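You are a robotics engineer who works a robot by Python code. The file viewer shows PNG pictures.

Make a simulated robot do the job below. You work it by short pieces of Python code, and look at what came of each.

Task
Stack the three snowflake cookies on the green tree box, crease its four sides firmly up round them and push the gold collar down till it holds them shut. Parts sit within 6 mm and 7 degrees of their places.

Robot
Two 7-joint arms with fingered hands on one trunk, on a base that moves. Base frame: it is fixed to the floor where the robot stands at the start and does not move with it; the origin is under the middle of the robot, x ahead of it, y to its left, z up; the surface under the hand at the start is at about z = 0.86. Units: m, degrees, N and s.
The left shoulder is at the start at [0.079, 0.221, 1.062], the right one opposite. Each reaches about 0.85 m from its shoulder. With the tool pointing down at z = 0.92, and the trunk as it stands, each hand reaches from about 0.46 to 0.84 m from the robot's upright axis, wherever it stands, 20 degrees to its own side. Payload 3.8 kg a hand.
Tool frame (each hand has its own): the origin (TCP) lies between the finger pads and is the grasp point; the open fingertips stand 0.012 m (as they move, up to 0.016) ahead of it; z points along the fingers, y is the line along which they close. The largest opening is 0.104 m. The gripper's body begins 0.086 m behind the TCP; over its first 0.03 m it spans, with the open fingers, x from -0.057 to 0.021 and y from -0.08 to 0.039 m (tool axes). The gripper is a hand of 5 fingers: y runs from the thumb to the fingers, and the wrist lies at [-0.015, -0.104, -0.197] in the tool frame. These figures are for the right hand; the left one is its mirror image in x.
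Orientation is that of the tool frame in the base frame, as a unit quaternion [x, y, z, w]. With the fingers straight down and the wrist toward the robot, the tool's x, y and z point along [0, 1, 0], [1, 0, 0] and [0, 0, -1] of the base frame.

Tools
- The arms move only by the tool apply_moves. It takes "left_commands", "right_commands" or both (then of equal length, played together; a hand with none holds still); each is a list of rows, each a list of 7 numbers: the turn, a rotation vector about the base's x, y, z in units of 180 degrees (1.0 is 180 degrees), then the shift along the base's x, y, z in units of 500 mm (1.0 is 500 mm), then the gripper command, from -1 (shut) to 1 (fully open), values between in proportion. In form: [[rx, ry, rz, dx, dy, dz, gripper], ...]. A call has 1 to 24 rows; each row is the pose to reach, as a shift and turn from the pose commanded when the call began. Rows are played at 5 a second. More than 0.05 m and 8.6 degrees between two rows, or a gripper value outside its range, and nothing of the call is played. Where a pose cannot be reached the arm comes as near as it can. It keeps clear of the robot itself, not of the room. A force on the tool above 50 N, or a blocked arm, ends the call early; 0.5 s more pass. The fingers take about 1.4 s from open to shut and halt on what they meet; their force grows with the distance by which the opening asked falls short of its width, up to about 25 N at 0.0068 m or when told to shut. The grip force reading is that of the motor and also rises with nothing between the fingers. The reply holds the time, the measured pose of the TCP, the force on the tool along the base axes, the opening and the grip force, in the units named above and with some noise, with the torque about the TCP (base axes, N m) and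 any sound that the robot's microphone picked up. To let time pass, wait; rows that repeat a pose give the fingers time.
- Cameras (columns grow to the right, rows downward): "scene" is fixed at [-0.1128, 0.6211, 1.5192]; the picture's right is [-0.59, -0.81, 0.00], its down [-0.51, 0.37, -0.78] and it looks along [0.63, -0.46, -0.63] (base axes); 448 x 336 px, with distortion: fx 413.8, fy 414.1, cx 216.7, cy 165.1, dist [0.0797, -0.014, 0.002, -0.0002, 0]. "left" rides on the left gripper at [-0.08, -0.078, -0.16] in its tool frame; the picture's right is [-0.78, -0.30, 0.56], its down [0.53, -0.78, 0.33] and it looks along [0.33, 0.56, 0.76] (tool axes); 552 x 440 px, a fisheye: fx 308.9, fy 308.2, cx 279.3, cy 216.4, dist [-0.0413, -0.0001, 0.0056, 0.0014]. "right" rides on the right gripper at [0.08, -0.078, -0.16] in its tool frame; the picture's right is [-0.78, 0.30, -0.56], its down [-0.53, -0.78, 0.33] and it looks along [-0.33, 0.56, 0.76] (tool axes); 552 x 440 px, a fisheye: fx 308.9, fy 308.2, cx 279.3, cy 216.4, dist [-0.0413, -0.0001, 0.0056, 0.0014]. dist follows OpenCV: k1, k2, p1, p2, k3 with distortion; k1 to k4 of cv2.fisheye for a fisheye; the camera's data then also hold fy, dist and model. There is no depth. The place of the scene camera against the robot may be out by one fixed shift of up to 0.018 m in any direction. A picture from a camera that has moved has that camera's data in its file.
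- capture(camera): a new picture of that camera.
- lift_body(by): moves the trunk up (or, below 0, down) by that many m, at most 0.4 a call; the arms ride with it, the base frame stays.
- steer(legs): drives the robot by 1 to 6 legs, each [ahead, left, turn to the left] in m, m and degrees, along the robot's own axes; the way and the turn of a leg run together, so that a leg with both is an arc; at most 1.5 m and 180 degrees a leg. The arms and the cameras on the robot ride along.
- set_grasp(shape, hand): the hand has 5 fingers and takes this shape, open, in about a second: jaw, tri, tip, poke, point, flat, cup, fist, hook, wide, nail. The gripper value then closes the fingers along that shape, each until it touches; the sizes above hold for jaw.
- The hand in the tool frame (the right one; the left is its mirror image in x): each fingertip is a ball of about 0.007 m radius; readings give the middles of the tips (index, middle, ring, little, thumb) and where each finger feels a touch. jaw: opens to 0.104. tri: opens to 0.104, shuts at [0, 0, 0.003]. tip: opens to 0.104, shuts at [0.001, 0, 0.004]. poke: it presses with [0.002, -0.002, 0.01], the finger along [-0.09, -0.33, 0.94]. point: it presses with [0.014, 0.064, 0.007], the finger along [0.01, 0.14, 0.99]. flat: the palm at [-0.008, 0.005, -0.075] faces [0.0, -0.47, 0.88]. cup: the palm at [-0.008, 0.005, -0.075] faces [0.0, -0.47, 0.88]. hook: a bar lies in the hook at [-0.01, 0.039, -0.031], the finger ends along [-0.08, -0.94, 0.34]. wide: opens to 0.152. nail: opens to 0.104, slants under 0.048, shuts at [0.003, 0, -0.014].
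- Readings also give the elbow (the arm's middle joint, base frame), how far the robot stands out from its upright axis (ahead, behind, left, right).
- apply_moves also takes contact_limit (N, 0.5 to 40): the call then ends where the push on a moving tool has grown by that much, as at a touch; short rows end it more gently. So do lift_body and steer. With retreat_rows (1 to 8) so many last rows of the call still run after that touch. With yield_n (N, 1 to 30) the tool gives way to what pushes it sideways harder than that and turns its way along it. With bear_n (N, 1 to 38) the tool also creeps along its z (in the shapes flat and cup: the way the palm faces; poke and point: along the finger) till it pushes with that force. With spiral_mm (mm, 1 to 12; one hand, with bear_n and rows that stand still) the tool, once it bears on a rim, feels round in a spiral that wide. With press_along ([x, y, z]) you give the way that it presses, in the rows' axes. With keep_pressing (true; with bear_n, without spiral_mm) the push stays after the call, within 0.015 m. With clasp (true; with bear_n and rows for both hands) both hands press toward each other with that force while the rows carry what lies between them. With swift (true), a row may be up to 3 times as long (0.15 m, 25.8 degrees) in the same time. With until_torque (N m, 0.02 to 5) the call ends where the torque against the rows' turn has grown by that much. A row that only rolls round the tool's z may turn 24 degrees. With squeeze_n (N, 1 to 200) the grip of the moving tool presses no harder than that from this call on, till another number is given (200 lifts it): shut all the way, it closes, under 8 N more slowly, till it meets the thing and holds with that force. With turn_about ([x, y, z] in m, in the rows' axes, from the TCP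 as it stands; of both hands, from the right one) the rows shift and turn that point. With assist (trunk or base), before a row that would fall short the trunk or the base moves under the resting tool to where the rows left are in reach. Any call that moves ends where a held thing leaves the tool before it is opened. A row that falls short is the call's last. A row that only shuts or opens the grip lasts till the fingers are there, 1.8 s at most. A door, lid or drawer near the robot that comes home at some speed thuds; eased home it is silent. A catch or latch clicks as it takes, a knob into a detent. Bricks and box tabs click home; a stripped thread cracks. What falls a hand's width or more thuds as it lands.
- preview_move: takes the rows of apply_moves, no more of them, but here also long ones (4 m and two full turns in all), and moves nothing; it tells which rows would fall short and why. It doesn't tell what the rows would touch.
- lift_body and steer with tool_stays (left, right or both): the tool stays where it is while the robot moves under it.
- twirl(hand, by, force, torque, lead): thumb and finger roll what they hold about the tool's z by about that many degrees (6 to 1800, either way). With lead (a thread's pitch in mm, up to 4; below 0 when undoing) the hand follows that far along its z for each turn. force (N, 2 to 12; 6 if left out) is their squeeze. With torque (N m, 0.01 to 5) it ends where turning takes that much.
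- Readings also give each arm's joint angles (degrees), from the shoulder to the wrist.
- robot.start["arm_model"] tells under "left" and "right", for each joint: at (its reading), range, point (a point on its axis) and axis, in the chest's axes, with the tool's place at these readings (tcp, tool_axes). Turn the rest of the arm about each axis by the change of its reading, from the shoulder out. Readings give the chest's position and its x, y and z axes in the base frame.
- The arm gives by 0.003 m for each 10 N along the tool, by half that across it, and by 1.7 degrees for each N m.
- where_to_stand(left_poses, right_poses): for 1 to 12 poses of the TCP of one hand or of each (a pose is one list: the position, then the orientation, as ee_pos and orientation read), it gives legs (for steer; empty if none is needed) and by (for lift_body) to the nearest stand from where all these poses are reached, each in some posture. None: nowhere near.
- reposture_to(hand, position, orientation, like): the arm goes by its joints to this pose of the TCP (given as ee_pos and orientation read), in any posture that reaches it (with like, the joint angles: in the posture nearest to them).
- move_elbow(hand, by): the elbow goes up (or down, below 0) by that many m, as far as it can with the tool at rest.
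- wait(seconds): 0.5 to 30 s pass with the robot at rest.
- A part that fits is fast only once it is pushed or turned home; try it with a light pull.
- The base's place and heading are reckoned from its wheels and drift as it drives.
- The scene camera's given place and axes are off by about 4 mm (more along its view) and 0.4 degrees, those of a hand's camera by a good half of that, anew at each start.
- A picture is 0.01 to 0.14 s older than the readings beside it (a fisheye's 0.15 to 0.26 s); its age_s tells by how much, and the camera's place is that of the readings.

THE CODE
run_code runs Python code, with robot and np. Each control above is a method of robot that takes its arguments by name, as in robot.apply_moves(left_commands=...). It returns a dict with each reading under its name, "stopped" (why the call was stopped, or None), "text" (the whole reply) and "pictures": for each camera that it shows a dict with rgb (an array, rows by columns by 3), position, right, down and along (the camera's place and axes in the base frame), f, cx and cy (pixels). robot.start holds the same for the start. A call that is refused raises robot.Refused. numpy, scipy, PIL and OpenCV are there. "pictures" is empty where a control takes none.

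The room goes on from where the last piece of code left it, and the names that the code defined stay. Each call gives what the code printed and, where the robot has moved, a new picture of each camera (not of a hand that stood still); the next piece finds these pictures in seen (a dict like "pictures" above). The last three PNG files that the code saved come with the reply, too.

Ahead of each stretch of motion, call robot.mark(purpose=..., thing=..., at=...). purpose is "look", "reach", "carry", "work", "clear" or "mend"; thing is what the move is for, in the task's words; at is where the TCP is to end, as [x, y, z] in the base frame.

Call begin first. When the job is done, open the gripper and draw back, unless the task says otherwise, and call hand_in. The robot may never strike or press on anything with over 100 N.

Request:
begin()

```text
The code runs in /workdir/runs/start0.
t: 0.0
left_ee_pos: [0.4592, 0.3875, 1.112]
left_orientation: [0.707, 0.707, 0.0, 0.0]
left_contact_force: [-0.4, 0.8, 1.2]
left_wrist_torque: [0.02, -0.05, 0.01]
left_gripper_width: 0.1036
left_gripper_force: 0.1
left_shape: jaw
left_fingertips: [[-0.0066, 0.0576, 0.0022], [0.0107, 0.0586, 0.0038], [0.0287, 0.06, 0.0003], [0.0435, 0.0568, -0.0184], [-0.0006, -0.0593, 0.0033]]
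left_joint angles: [76.1, 66.7, -7.3, 108.2, 74.6, -114.2, 21.6]
left_elbow: [0.1974, 0.4873, 1.0287]
right_ee_pos: [0.5717, -0.0473, 1.0999]
right_orientation: [0.707, 0.707, 0.0, 0.0]
right_contact_force: [-1.0, 0.1, 0.4]
right_wrist_torque: [0.02, -0.01, -0.01]
right_gripper_width: 0.1036
right_gripper_force: 0.2
right_shape: jaw
right_fingertips: [[0.0058, 0.0578, 0.0029], [-0.0108, 0.0584, 0.004], [-0.0283, 0.0591, 0.0], [-0.0431, 0.0574, -0.0183], [-0.0007, -0.0587, 0.0018]]
right_joint angles: [114.9, 24.2, -63.6, 90.0, -114.5, 103.7, -122.8]
right_elbow: [0.3467, -0.3185, 1.1309]
trunk travel left (down, up): [-0.15, 0.306]
robot x, y, heading: [-0.0057, 0.0006, -0.2]
stands out: [0.648, 0.316, 0.562, 0.393]
chest position: [0.0413, 0.0003, 1.0713]
chest axes: [[0.97, 0.0, -0.243], [0.0, 1.0, -0.0001], [0.243, 0.0001, 0.97]]
at 0 s; pictures: scene, right, left
```

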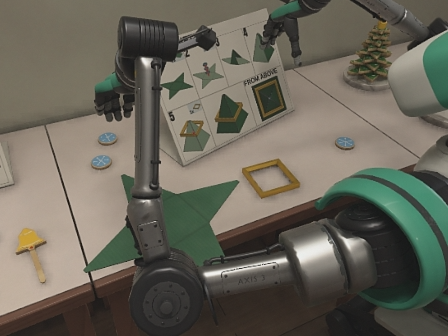

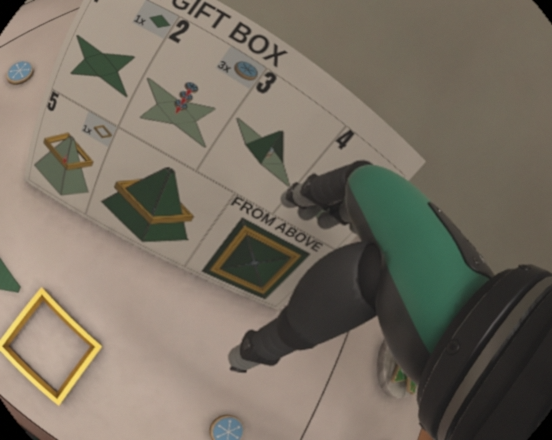

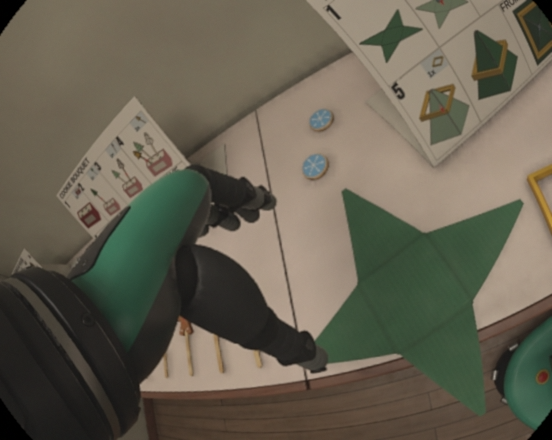

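```python
import numpy as np, cv2
from PIL import Image
S=robot.start
print(S.keys())
for k,p in S['pictures'].items():
    print(k,{a:(b if a!='rgb' else b.shape) for a,b in p.items()})
    im=Image.fromarray(p['rgb']); im.resize((im.width*3,im.height*3),Image.LANCZOS).save(f'{k}0.png')
print(S['arm_model'])
print(S['text'])
```

```text
dict_keys(['stopped', 'text', 't', 'left_ee_pos', 'left_orientation', 'left_contact_force', 'left_wrist_torque', 'left_gripper_width', 'left_gripper_force', 'left_shape', 'left_fingertips', 'left_joint angles', 'left_elbow', 'right_ee_pos', 'right_orientation', 'right_contact_force', 'right_wrist_torque', 'right_gripper_width', 'right_gripper_force', 'right_shape', 'right_fingertips', 'right_joint angles', 'right_elbow', 'trunk travel left (down, up)', 'robot x, y, heading', 'stands out', 'chest position', 'chest axes', 'pictures', 'arm_model'])
scene {'position': array([-0.1128,  0.6211,  1.5192]), 'right': array([-0.5872, -0.8094,  0.    ]), 'down': array([-0.5093,  0.3695, -0.7772]), 'along': array([ 0.6291, -0.4564, -0.6292]), 'f': 413.8, 'cx': 216.7, 'cy': 165.1, 'fy': 414.1, 'dist': array([ 0.0797, -0.014 ,  0.002 , -0.0002,  0.    ]), 'model': 'radial', 'age_s': 0.044, 'rgb': (336, 448, 3)}
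right {'position': array([0.493 , 0.0348, 1.262 ]), 'right': array([ 0.2972, -0.7762,  0.5561]), 'down': array([-0.7764, -0.5354, -0.3324]), 'along': array([ 0.5557, -0.333 , -0.7617]), 'f': 308.9, 'cx': 279.3, 'cy': 216.4, 'fy': 308.2, 'dist': array([-0.0413, -0.0001,  0.0056,  0.0014]), 'model': 'fisheye', 'age_s': 0.236, 'rgb': (440, 552, 3)}
left {'position': array([0.3808, 0.3087, 1.2727]), 'right': array([-0.2981, -0.7749, -0.5574]), 'down': array([-0.776 ,  0.5368, -0.3312]), 'along': array([ 0.5558,  0.3338, -0.7613]), 'f': 308.9, 'cx': 279.3, 'cy': 216.4, 'fy': 308.2, 'dist': array([-0.0413, -0.0001,  0.0056,  0.0014]), 'model': 'fisheye', 'age_s': 0.196, 'rgb': (440, 552, 3)}
{'left': {'at': [76.11, 66.65, -7.35, 108.25, 74.57, -114.23, 21.6], 'range': [[-66.0, 170.0], [-23.0, 147.0], [-147.0, 147.0], [2.0, 144.0], [-164.0, 164.0], [-115.0, 115.0], [-172.0, 172.0]], 'point': [[0.0396, 0.152, 0.0002], [0.0396, 0.221, 0.0002], [0.0733, 0.3014, -0.0081], [0.1624, 0.4876, 0.0001], [0.1988, 0.4777, 0.1024], [0.2465, 0.4028, 0.307], [0.2893, 0.4028, 0.2725]], 'axis': [[0.0, -1.0, -0.0001], [0.2397, -0.0001, 0.9709], [-0.3848, -0.9181, 0.0949], [0.8534, -0.393, -0.3424], [-0.2135, 0.3357, -0.9174], [-0.2313, -0.9298, -0.2864], [-0.7779, 0.0, 0.6284]], 'slides': [False, False, False, False, False, False, False], 'tcp': [0.3957, 0.3878, 0.1411], 'tool_axes': [[0.0, 1.0, 0.0], [0.97, 0.0, 0.2431], [0.2431, 0.0, -0.97]]}, 'right': {'at': [114.86, 24.24, -63.58, 89.97, -114.47, 103.69, -122.83], 'range': [[-66.0, 170.0], [-23.0, 147.0], [-147.0, 147.0], [2.0, 144.0], [-164.0, 164.0], [-115.0, 115.0], [-172.0, 172.0]], 'point': [[0.0396, -0.1522, 0.0002], [0.0396, -0.2212, 0.0002], [0.1121, -0.2572, 0.0338], [0.2855, -0.3169, 0.1287], [0.3254, -0.2434, 0.1986], [0.3581, -0.0613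, 0.3232], [0.4009, -0.0613, 0.2886]], 'axis': [[0.0, -1.0, -0.0001], [0.4206, 0.0001, -0.9072], [0.8273, -0.4106, 0.3835], [-0.5424, -0.4058, 0.7356], [0.1468, 0.8164, 0.5586], [-0.5282, 0.5421, -0.6535], [0.7778, 0.0002, -0.6285]], 'slides': [False, False, False, False, False, False, False], 'tcp': [0.5074, -0.0463, 0.1573], 'tool_axes': [[-0.0001, 1.0, 0.0001], [0.97, 0.0001, 0.243], [0.243, 0.0001, -0.97]]}}
t: 0.0
left_ee_pos: [0.4592, 0.3875, 1.112]
left_orientation: [0.707, 0.707, 0.0, 0.0]
left_contact_force: [-0.4, 0.8, 1.2]
left_wrist_torque: [0.02, -0.05, 0.01]
left_gripper_width: 0.1036
left_gripper_force: 0.1
left_shape: jaw
left_fingertips: [[-0.0066, 0.0576, 0.0022], [0.0107, 0.0586, 0.0038], [0.0287, 0.06, 0.0003], [0.0435, 0.0568, -0.0184], [-0.0006, -0.0593, 0.0033]]
left_joint angles: [76.1, 66.7, -7.3, 108.2, 74.6, -114.2, 21.6]
left_elbow: [0.1974, 0.4873, 1.0287]
right_ee_pos: [0.5717, -0.0473, 1.0999]
right_orientation: [0.707, 0.707, 0.0, 0.0]
right_contact_force: [-1.0, 0.1, 0.4]
right_wrist_torque: [0.02, -0.01, -0.01]
right_gripper_width: 0.1036
right_gripper_force: 0.2
right_shape: jaw
right_fingertips: [[0.0058, 0.0578, 0.0029], [-0.0108, 0.0584, 0.004], [-0.0283, 0.0591, 0.0], [-0.0431, 0.0574, -0.0183], [-0.0007, -0.0587, 0.0018]]
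right_joint angles: [114.9, 24.2, -63.6, 90.0, -114.5, 103.7, -122.8]
right_elbow: [0.3467, -0.3185, 1.1309]
trunk travel left (down, up): [-0.15, 0.306]
robot x, y, heading: [-0.0057, 0.0006, -0.2]
stands out: [0.648, 0.316, 0.562, 0.393]
chest position: [0.0413, 0.0003, 1.0713]
chest axes: [[0.97, 0.0, -0.243], [0.0, 1.0, -0.0001], [0.243, 0.0001, 0.97]]
at 0 s; pictures: scene0.png, right0.png, left0.png
```

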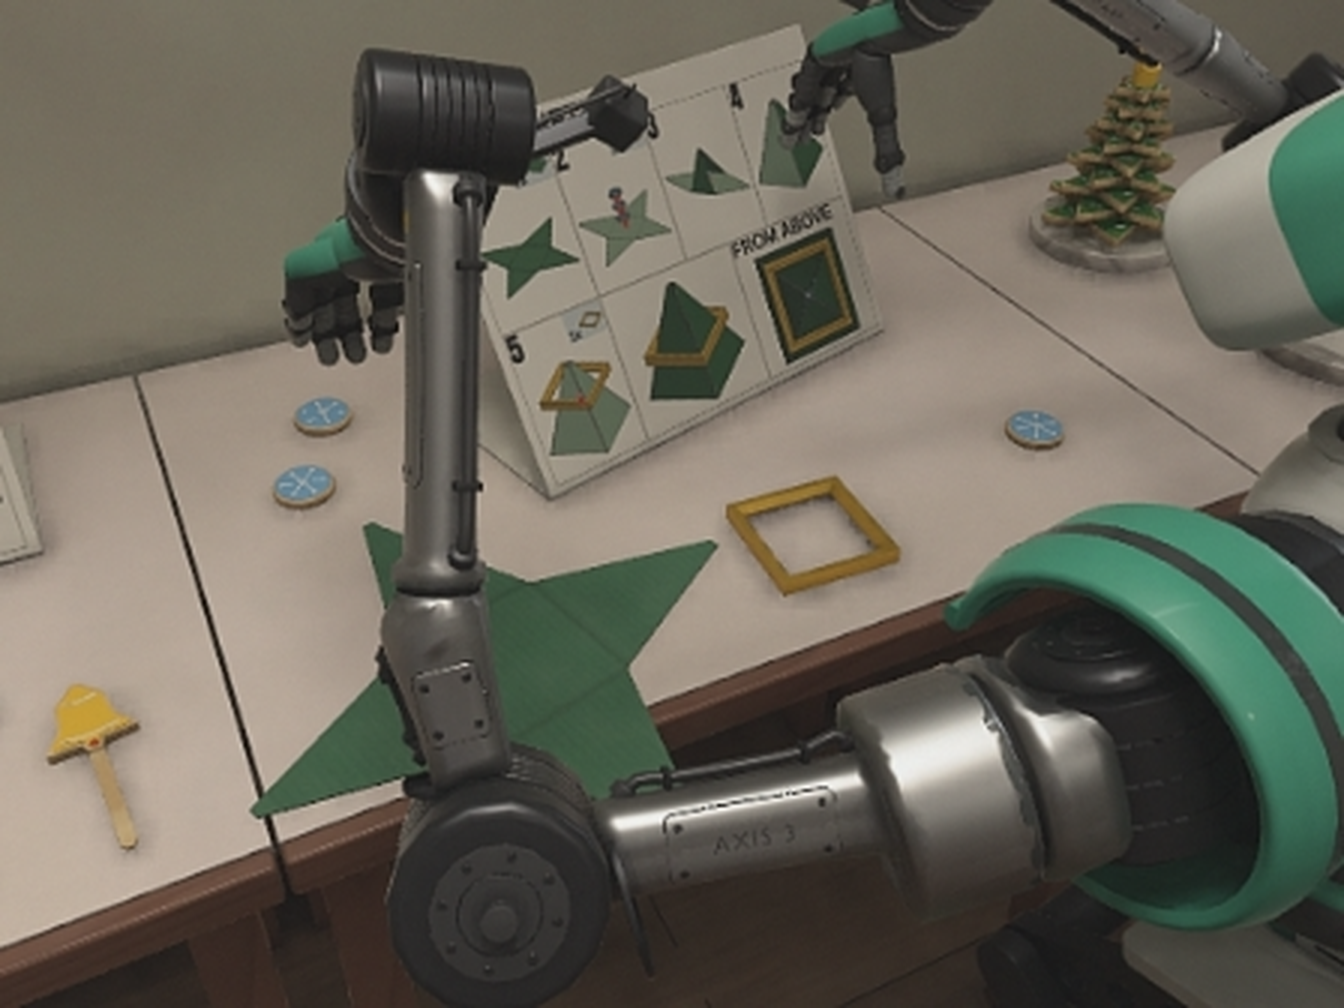

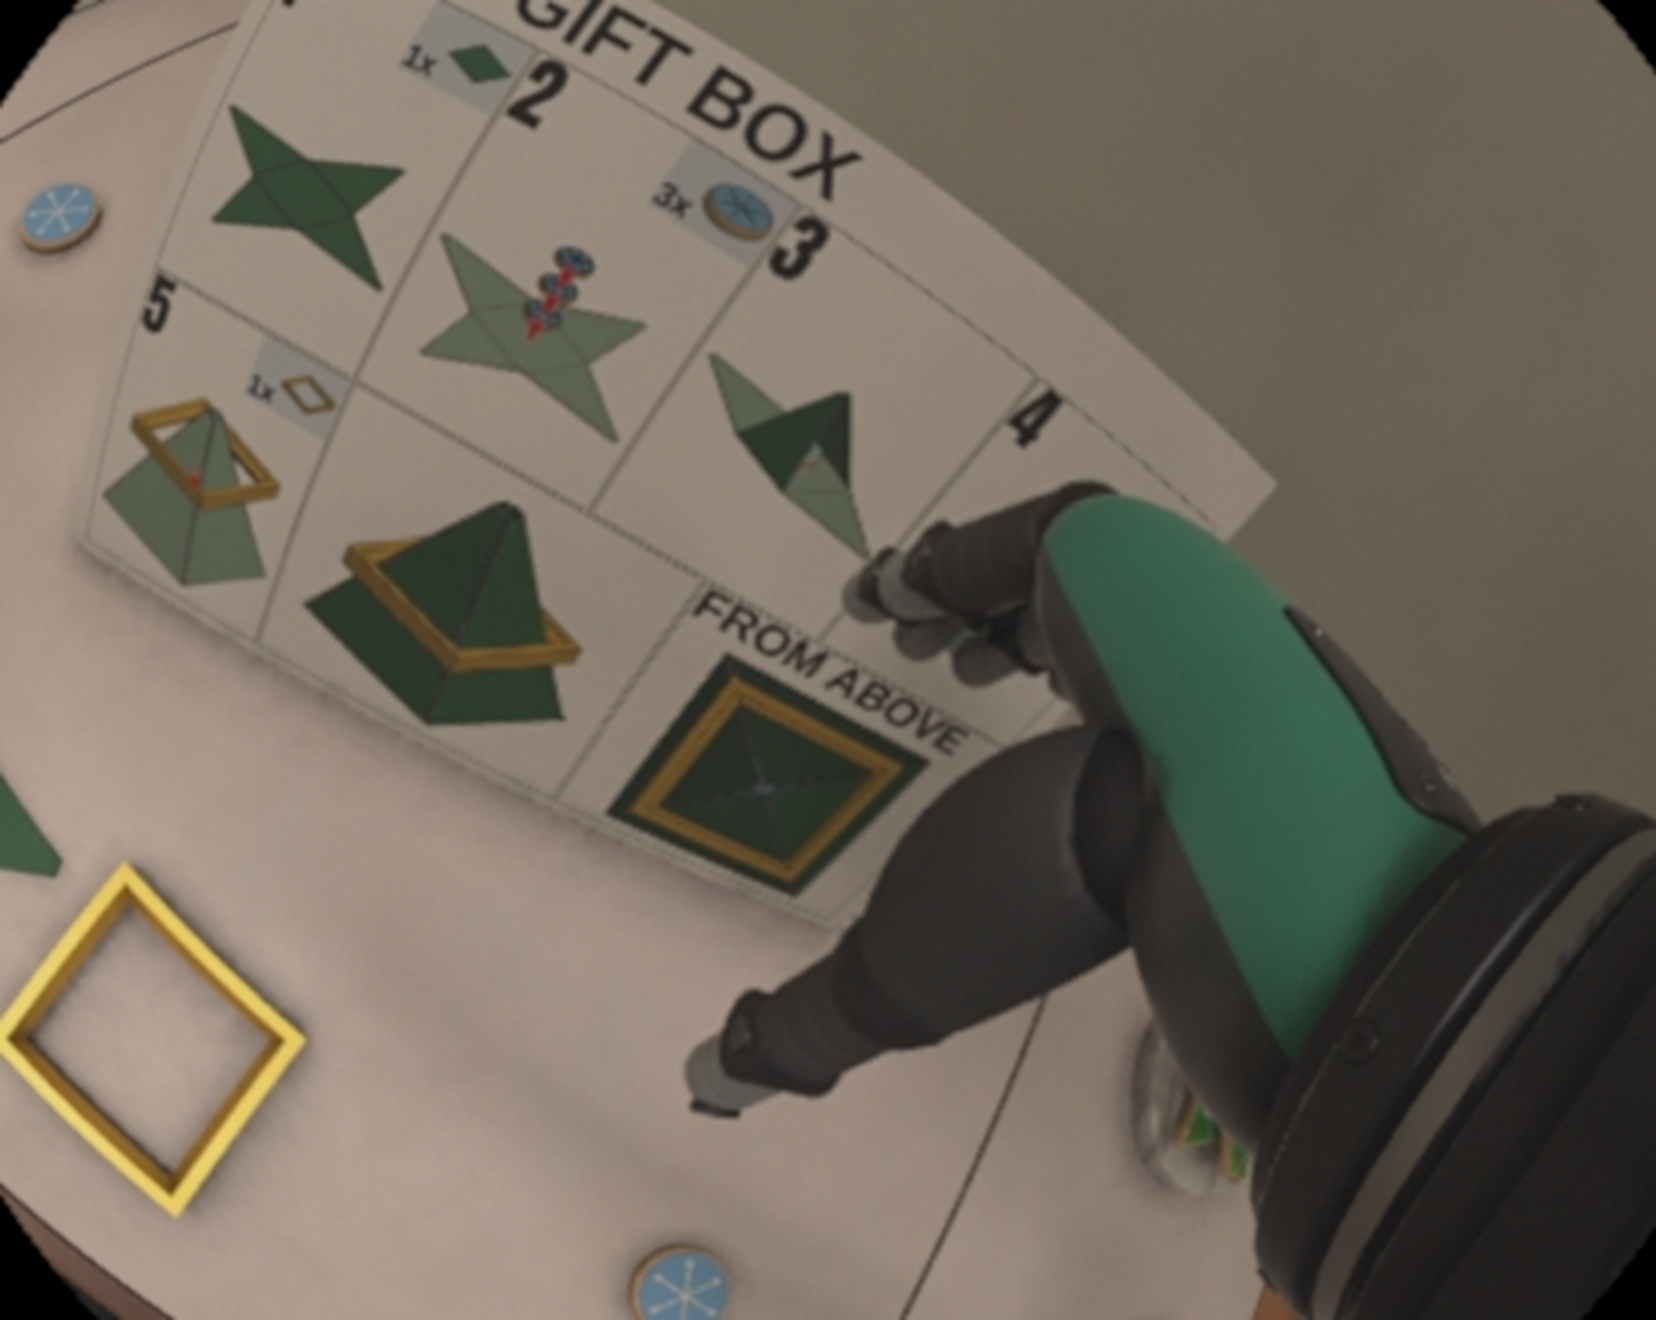

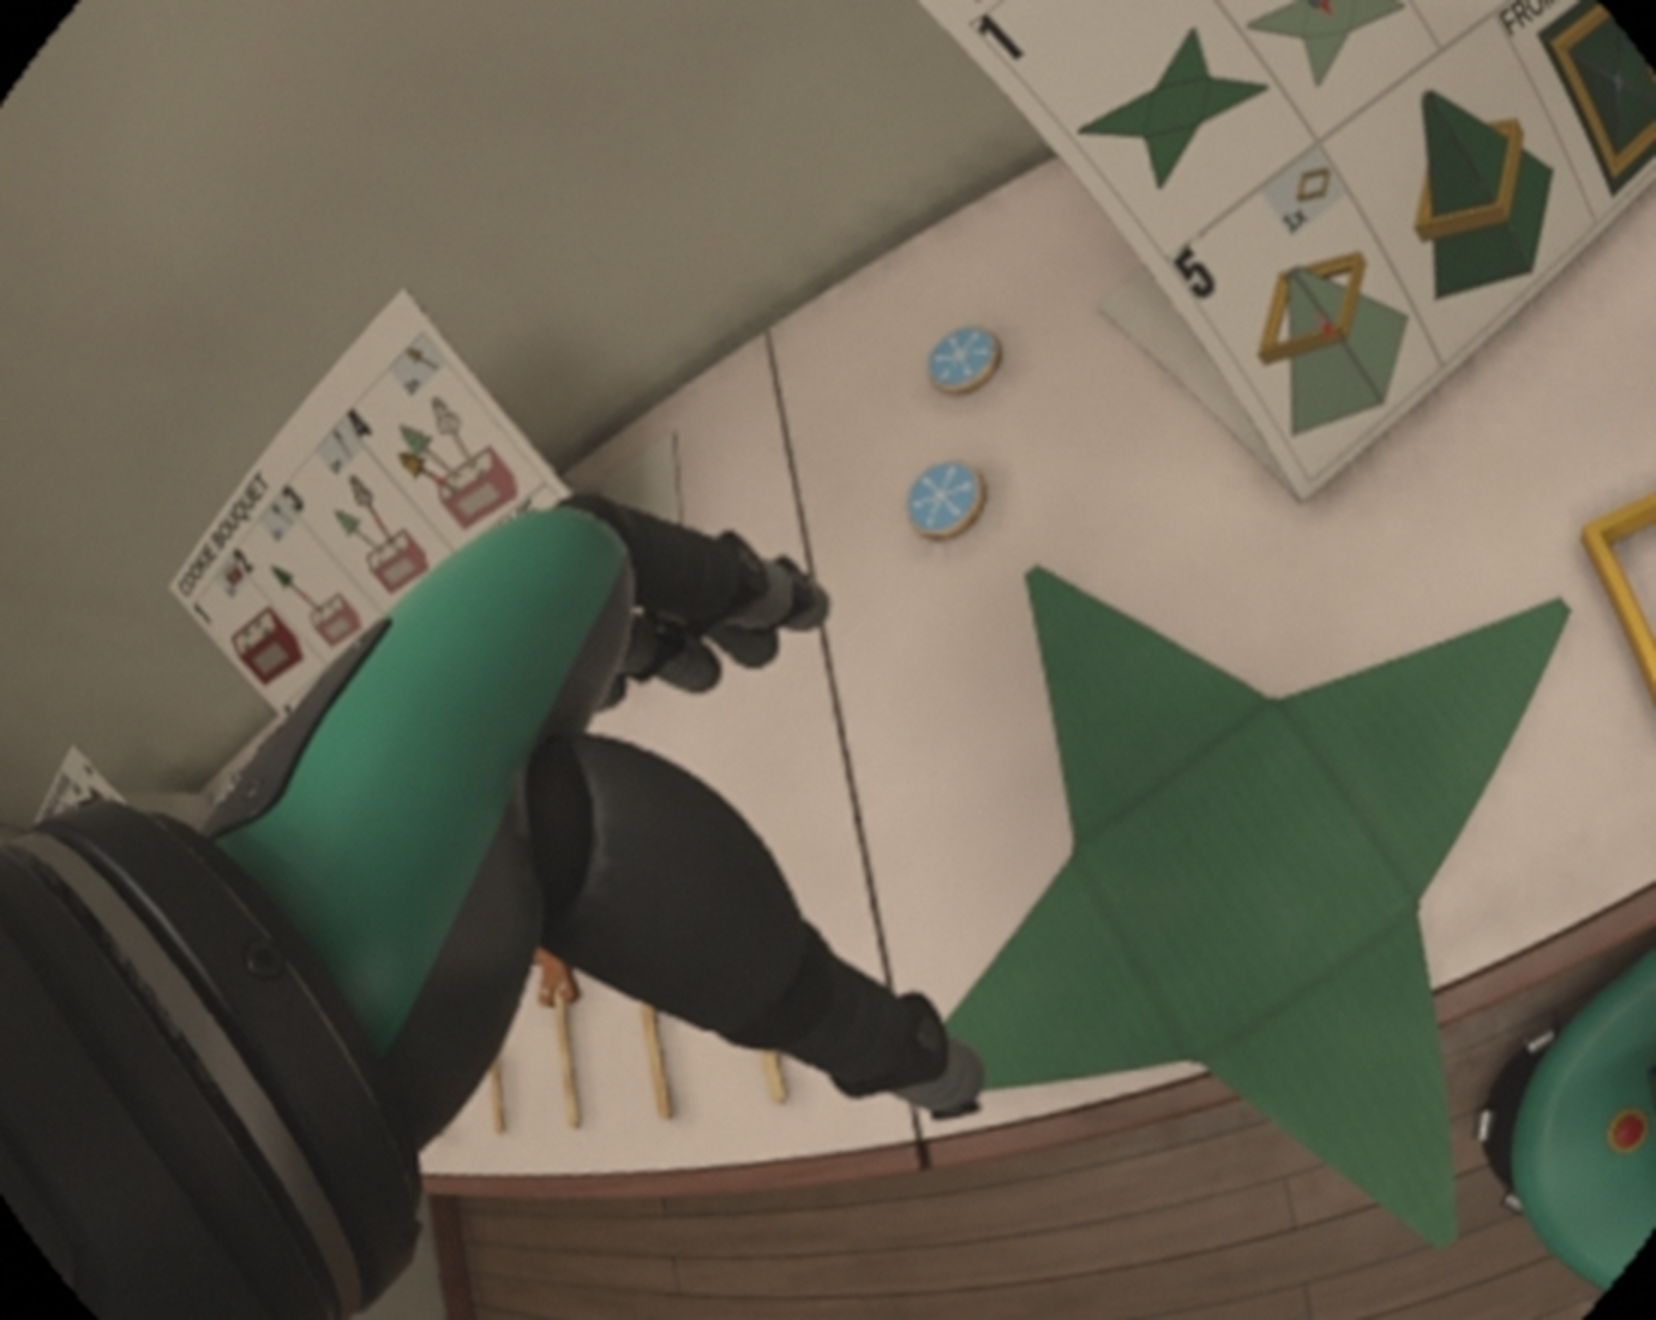

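```python
from scipy.spatial.transform import Rotation as Rot
from PIL import ImageDraw
def proj(p,P):
    P=np.asarray(P,float); sh=P.shape[:-1]; P=P.reshape(-1,3)-p['position']
    X=P@p['right'];Y=P@p['down'];Z=P@p['along']
    d=p['dist']
    if p['model']=='fisheye':
        r=np.hypot(X,Y)+1e-12; th=np.arctan2(r,Z)
        td=th*(1+d[0]*th**2+d[1]*th**4+d[2]*th**6+d[3]*th**8)
        x=td*X/r;y=td*Y/r
    else:
        a=X/Z;b=Y/Z;r2=a*a+b*b;k=1+d[0]*r2+d[1]*r2*r2+d[4]*r2**3
        x=a*k+2*d[2]*a*b+d[3]*(r2+2*a*a);y=b*k+d[2]*(r2+2*b*b)+2*d[3]*a*b
    return np.stack([p['f']*x+p['cx'],p['fy']*y+p['cy']],-1).reshape(*sh,2)
def ray(p,uv):
    uv=np.asarray(uv,float).reshape(-1,1,2)
    K=np.array([[p['f'],0,p['cx']],[0,p['fy'],p['cy']],[0,0,1]])
    if p['model']=='fisheye':
        n=cv2.fisheye.undistortPoints(uv,K,np.array(p['dist'],float))
    else: n=cv2.undistortPoints(uv,K,np.array(p['dist'],float))
    n=n.reshape(-1,2)
    d=n[:,:1]*p['right']+n[:,1:]*p['down']+p['along']
    return d/np.linalg.norm(d,axis=1,keepdims=True)
def hit(p,uv,z):
    d=ray(p,uv); t=(z-p['position'][2])/d[:,2]
    return p['position']+d*t[:,None]
def tri(obs):
    A=np.zeros((3,3));b=np.zeros(3)
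    for p,uv in obs:
        d=ray(p,uv)[0];M=np.eye(3)-np.outer(d,d);A+=M;b+=M@p['position']
    X=np.linalg.solve(A,b)
    return X,[np.round(proj(p,X)-uv,1) for p,uv in obs]
def ortho(p,x0,x1,y0,y1,z,res=0.001,grid=0.05):
    xs=np.arange(x1,x0,-res);ys=np.arange(y1,y0,-res)
    X,Y=np.meshgrid(xs,ys,indexing='ij')
    uv=proj(p,np.stack([X,Y,np.full_like(X,z)],-1)).astype(np.float32)
    im=cv2.remap(p['rgb'],uv[...,0],uv[...,1],cv2.INTER_CUBIC)
    im=Image.fromarray(im)
    if grid:
        D=ImageDraw.Draw(im,'RGBA')
        for x in np.arange(np.ceil(x0/grid)*grid,x1,grid):
            r=(x1-x)/res;D.line([(0,r),(im.width,r)],fill=(255,255,0,70));D.text((2,r),f'{x:.2f}',fill=(255,0,0,255))
        for y in np.arange(np.ceil(y0/grid)*grid,y1,grid):
            c=(y1-y)/res;D.line([(c,0),(c,im.height)],fill=(255,255,0,70));D.text((c,2),f'{y:.2f}',fill=(255,0,0,255))
    return im
P0=S['pictures']
for k in P0: ortho(P0[k],0.2,0.85,-0.4,0.6,0.86,res=0.0007).save(f'o_{k}.png')
```

```text
at 0 s; pictures: o_scene.png, o_right.png, o_left.png
```

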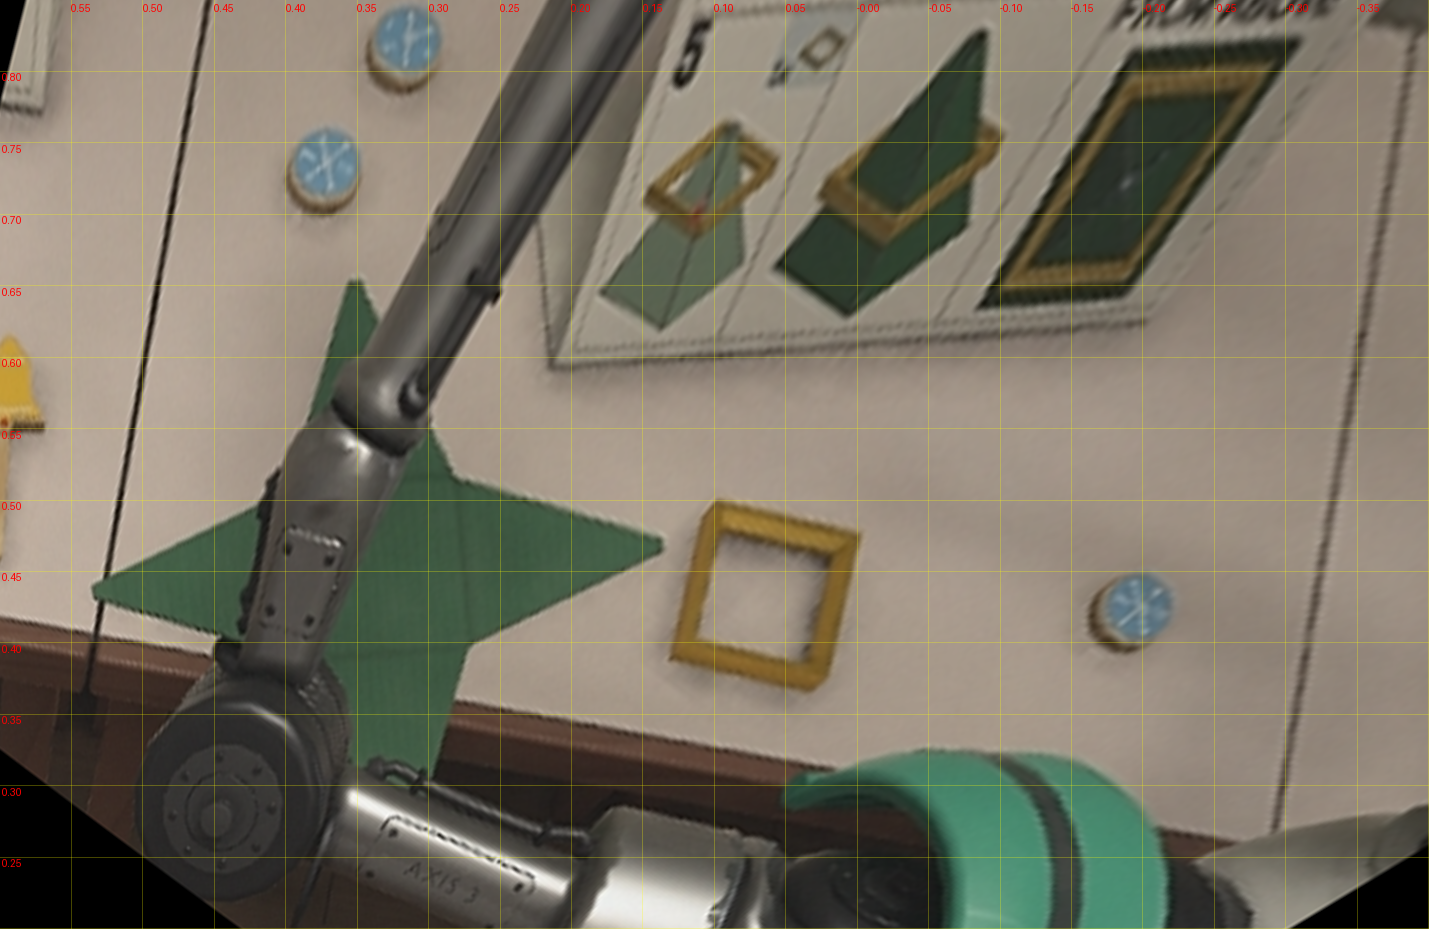

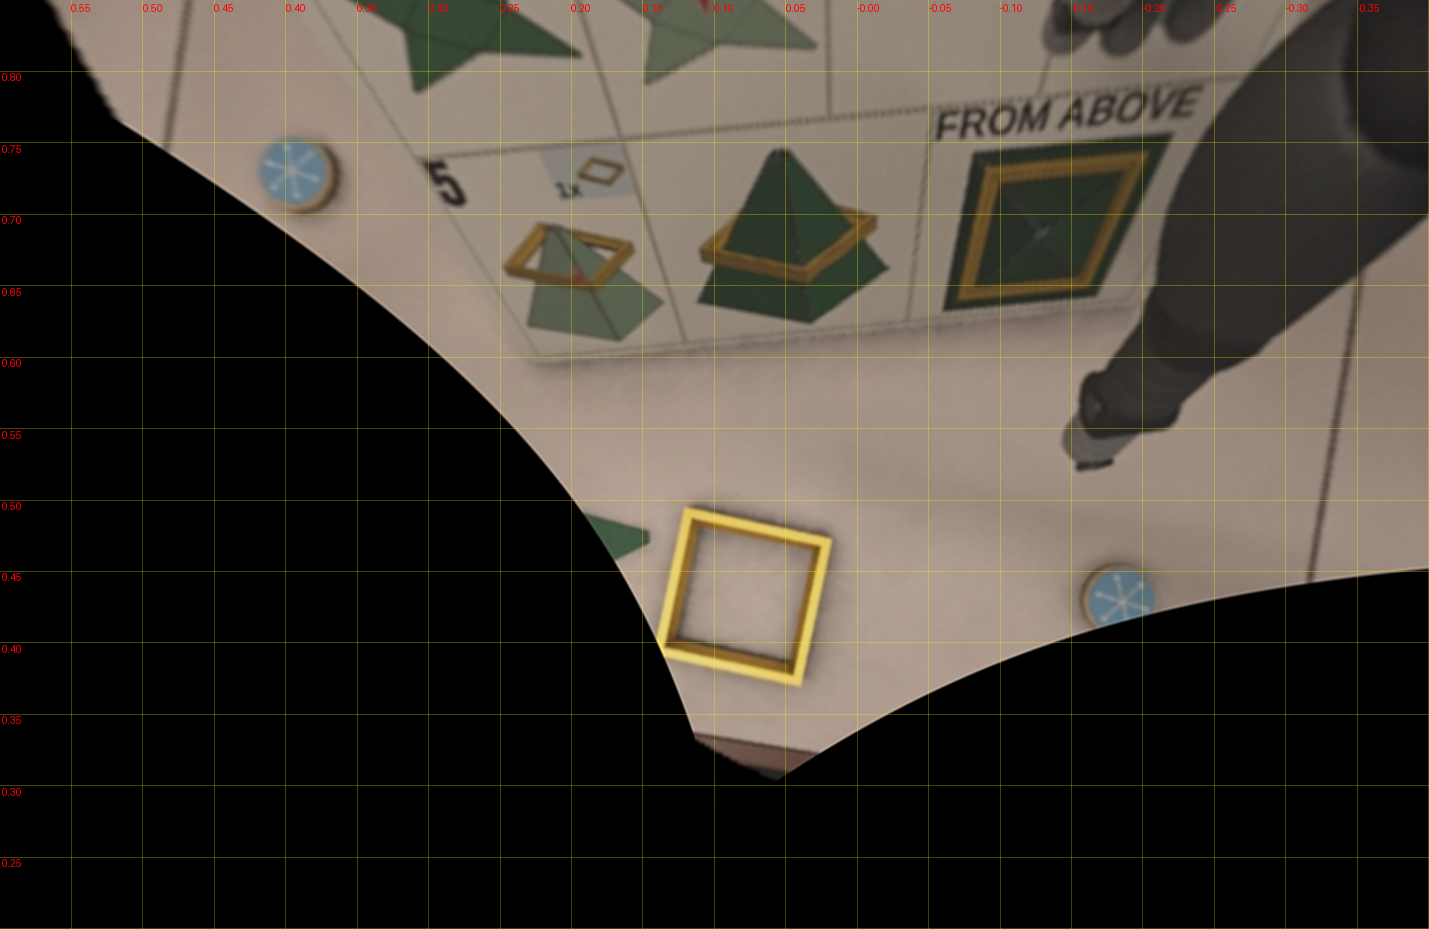

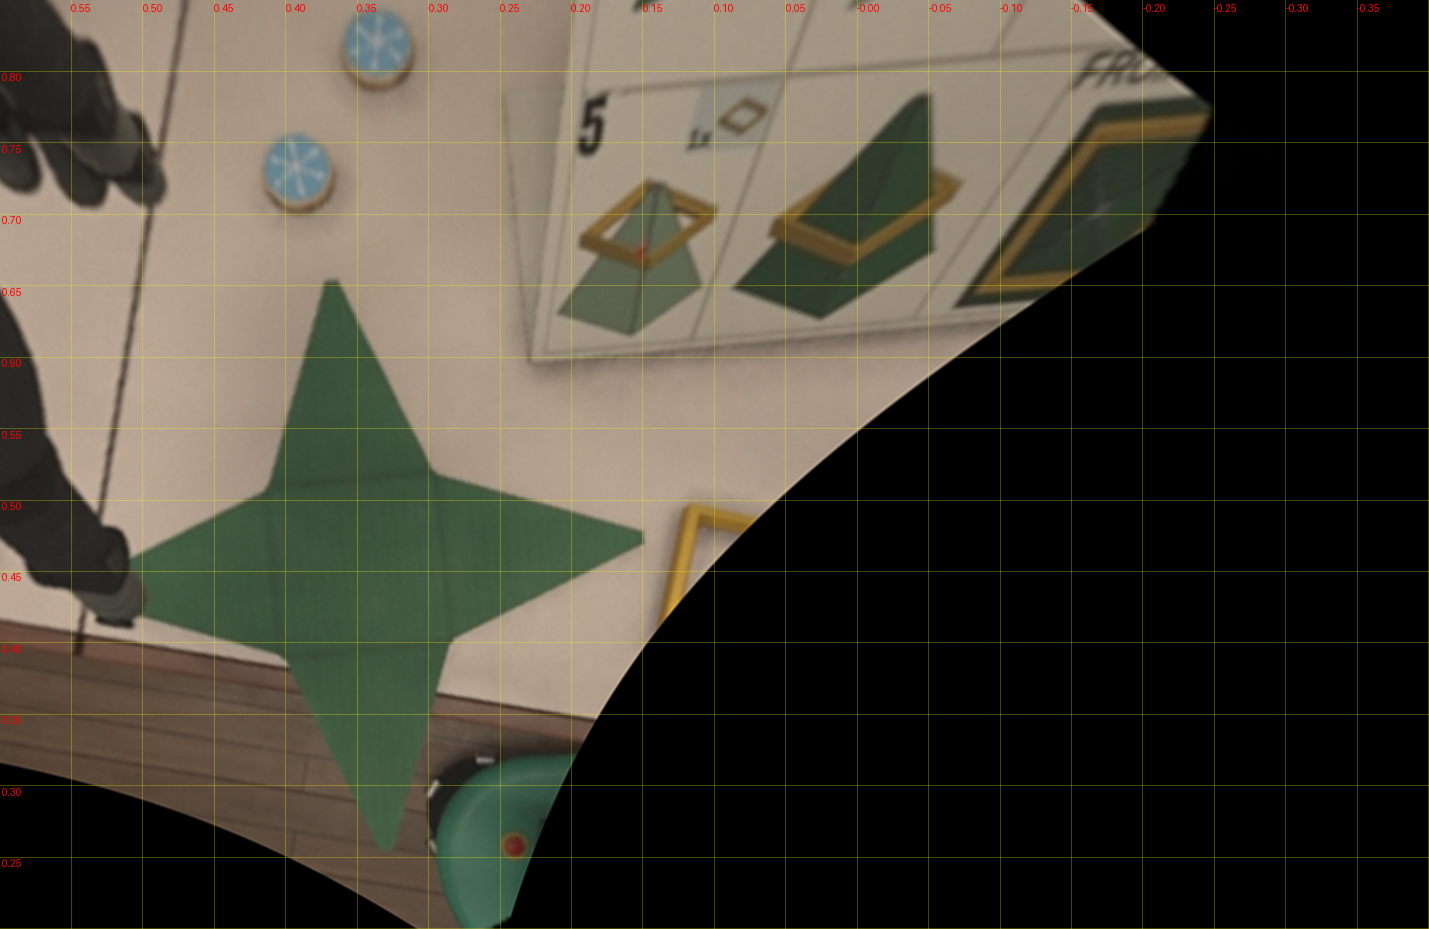

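```python
def cap(cam,n=4):
    ps=[robot.capture(camera=cam)['pictures'][cam] for i in range(n)]
    p=dict(ps[-1]); p['rgb']=np.mean([q['rgb'].astype(float) for q in ps],0).round().astype(np.uint8)
    for k in ['position','right','down','along']: p[k]=np.mean([q[k] for q in ps],0)
    return p
A0={k:cap(k,6) for k in ['scene','left','right']}
def crop(p,u0,v0,u1,v1,s=8,gain=1.0,ticks=10):
    a=np.clip(p['rgb'].astype(float)*gain,0,255).astype(np.uint8)
    im=Image.fromarray(a).crop((u0,v0,u1,v1)).resize(((u1-u0)*s,(v1-v0)*s),Image.BICUBIC)
    if ticks:
        D=ImageDraw.Draw(im,'RGBA')
        for u in range(-(-u0//ticks)*ticks,u1,ticks):
            x=(u-u0+.5)*s;D.line([(x,0),(x,8)],fill=(255,0,0,255));D.text((x+2,8),str(u),fill=(255,0,0,255))
        for v in range(-(-v0//ticks)*ticks,v1,ticks):
            y=(v-v0+.5)*s;D.line([(0,y),(8,y)],fill=(255,0,0,255));D.text((10,y-5),str(v),fill=(255,0,0,255))
    return im
def side(*ims):
    W=sum(i.width for i in ims);H=max(i.height for i in ims);o=Image.new('RGB',(W,H));x=0
    for i in ims:o.paste(i,(x,0));x+=i.width
    return o
side(crop(A0['left'],290,95,370,215,8,1.3),crop(A0['scene'],80,120,140,190,12,1.3)).save('a.png')
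side(crop(A0['right'],0,270,115,415,7,1.3),crop(A0['scene'],230,125,365,210,6,1.3)).save('b.png')
crop(A0['right'],20,20,330,310,4,1.7).save('c.png')
```

```text
at 0 s; pictures: a.png, b.png, c.png
```

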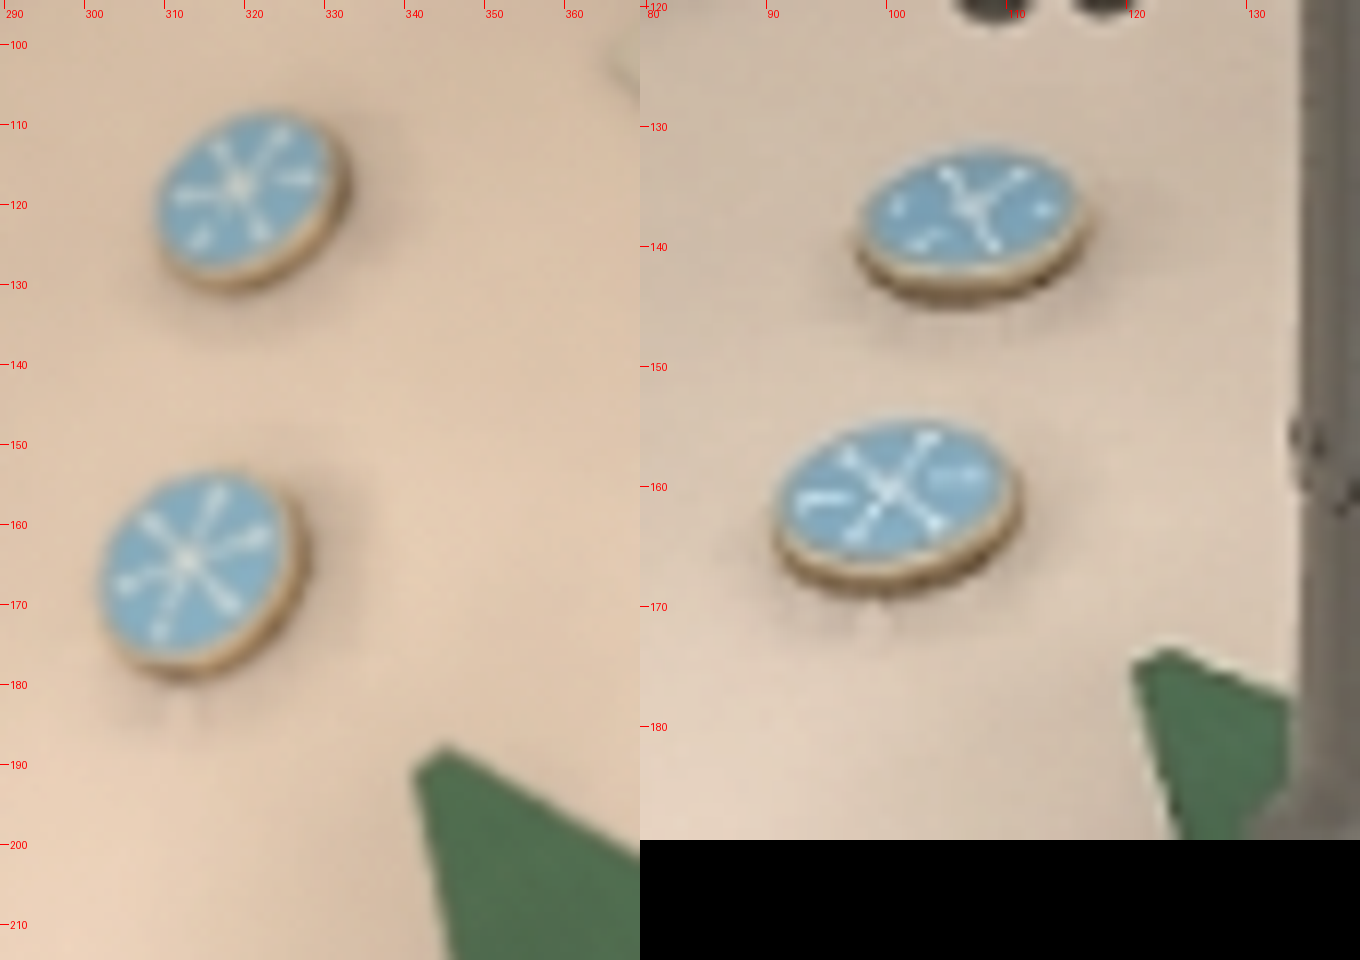

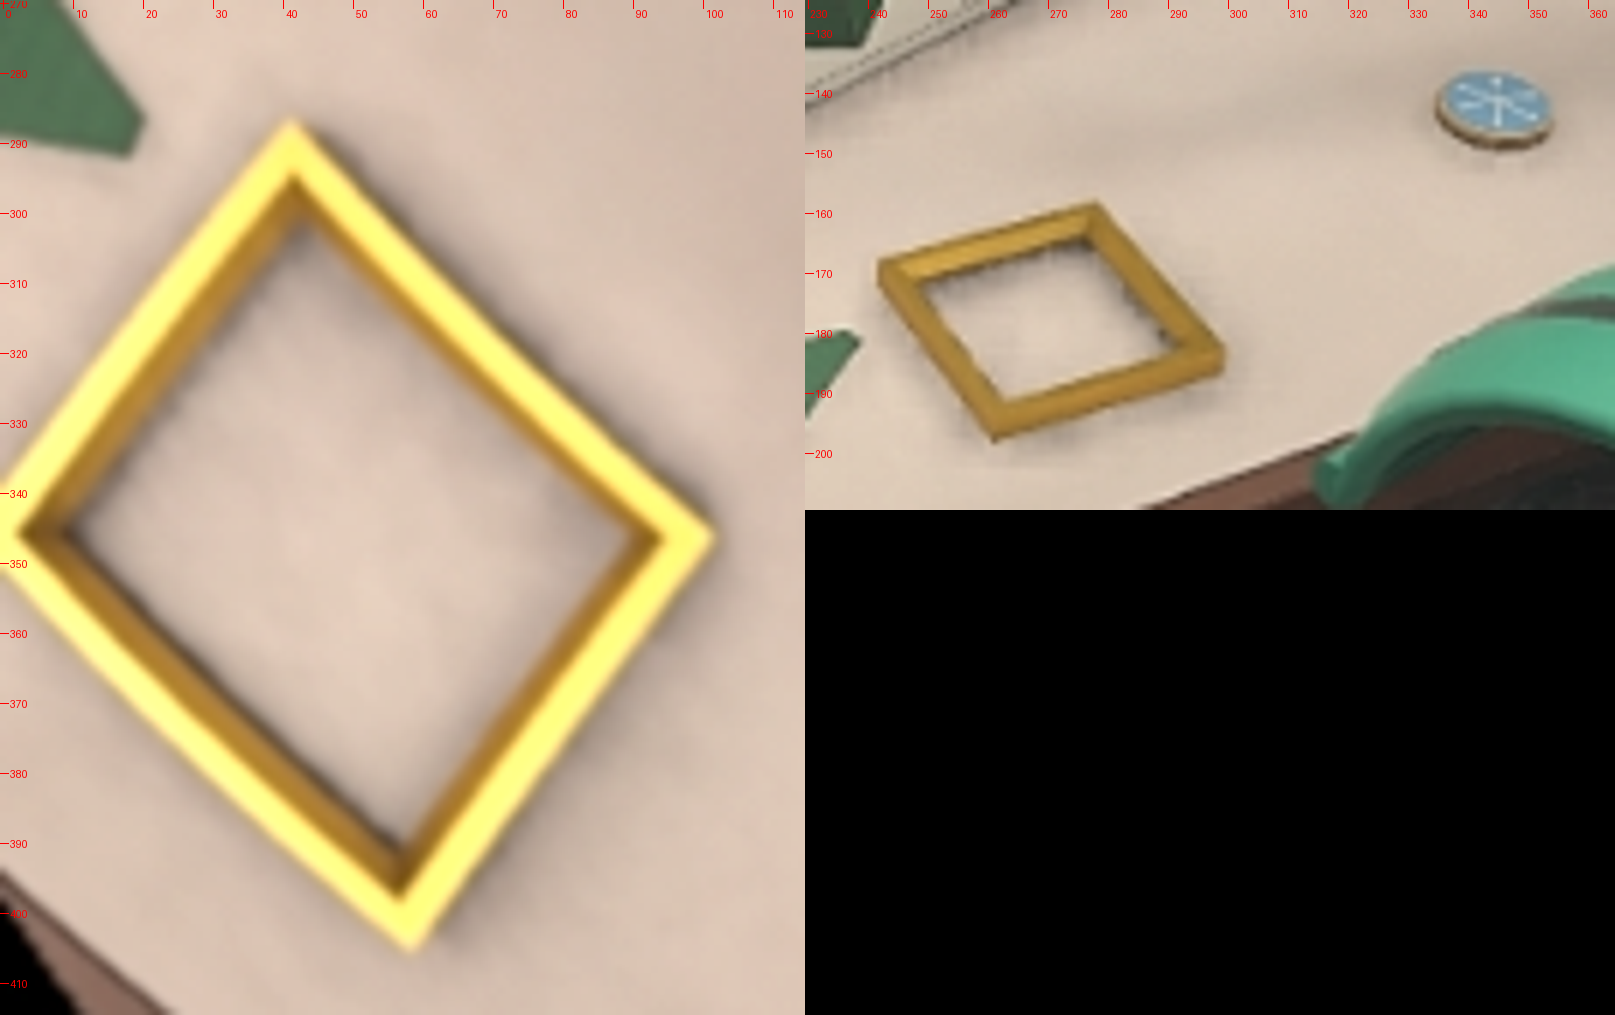

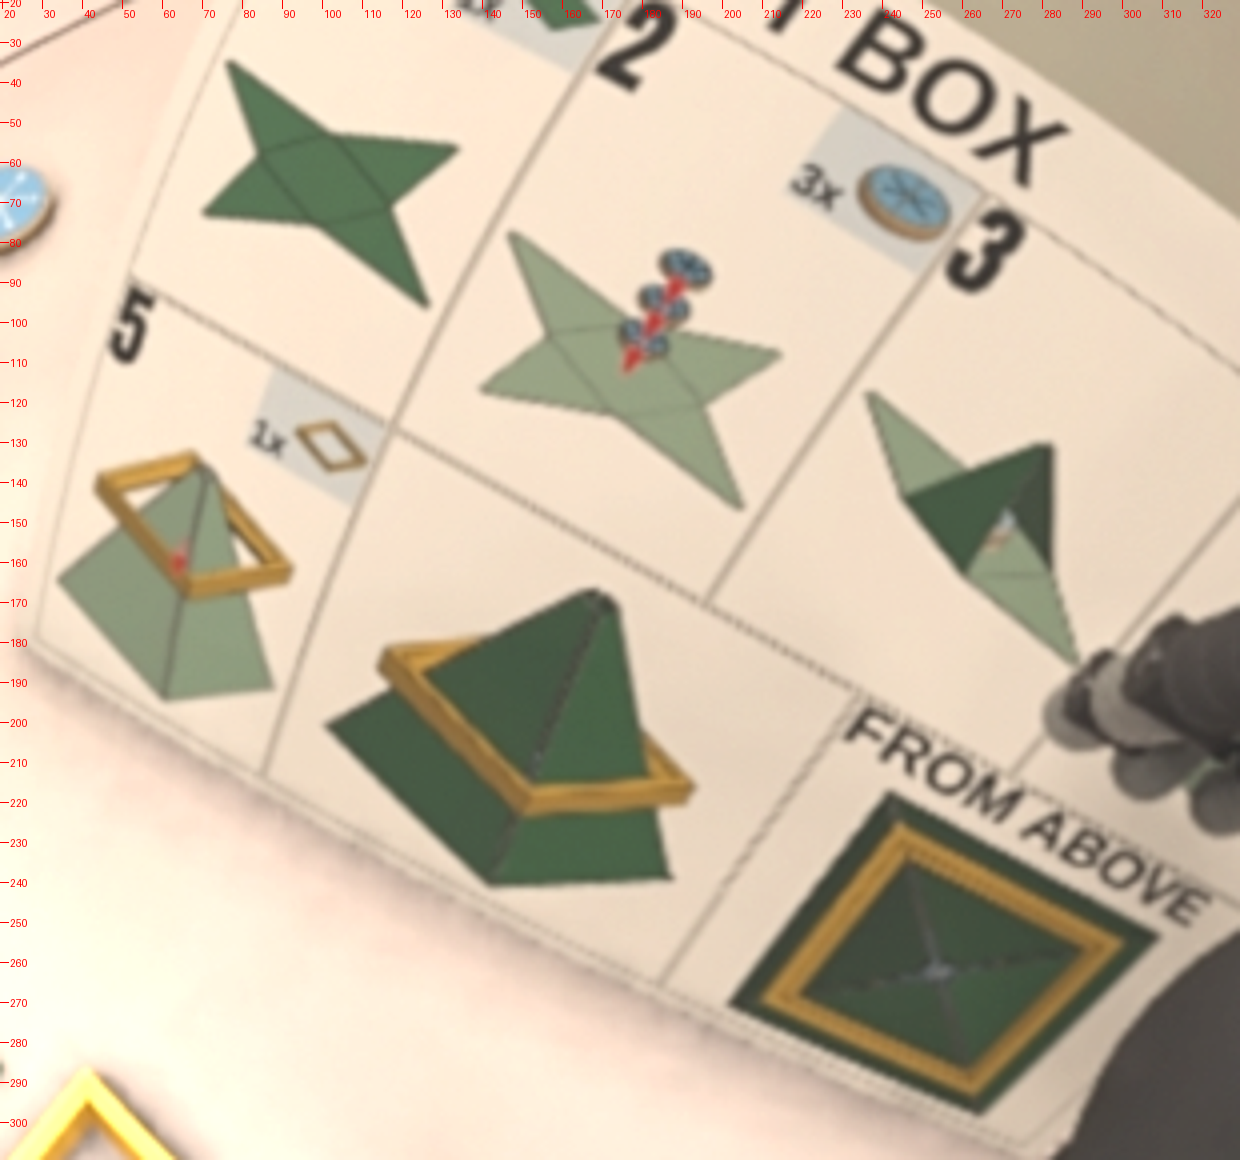

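```python
side(crop(A0['left'],305,180,530,425,5,1.5)).save('a.png')
side(crop(A0['left'],495,150,552,240,10,1.3),crop(A0['right'],0,50,45,95,10,1.3),crop(A0['right'],200,405,255,440,8,1.3)).save('b.png')
crop(A0['scene'],75,165,245,280,8,1.5).save('c.png')
```

```text
at 0 s; pictures: a.png, b.png, c.png
```

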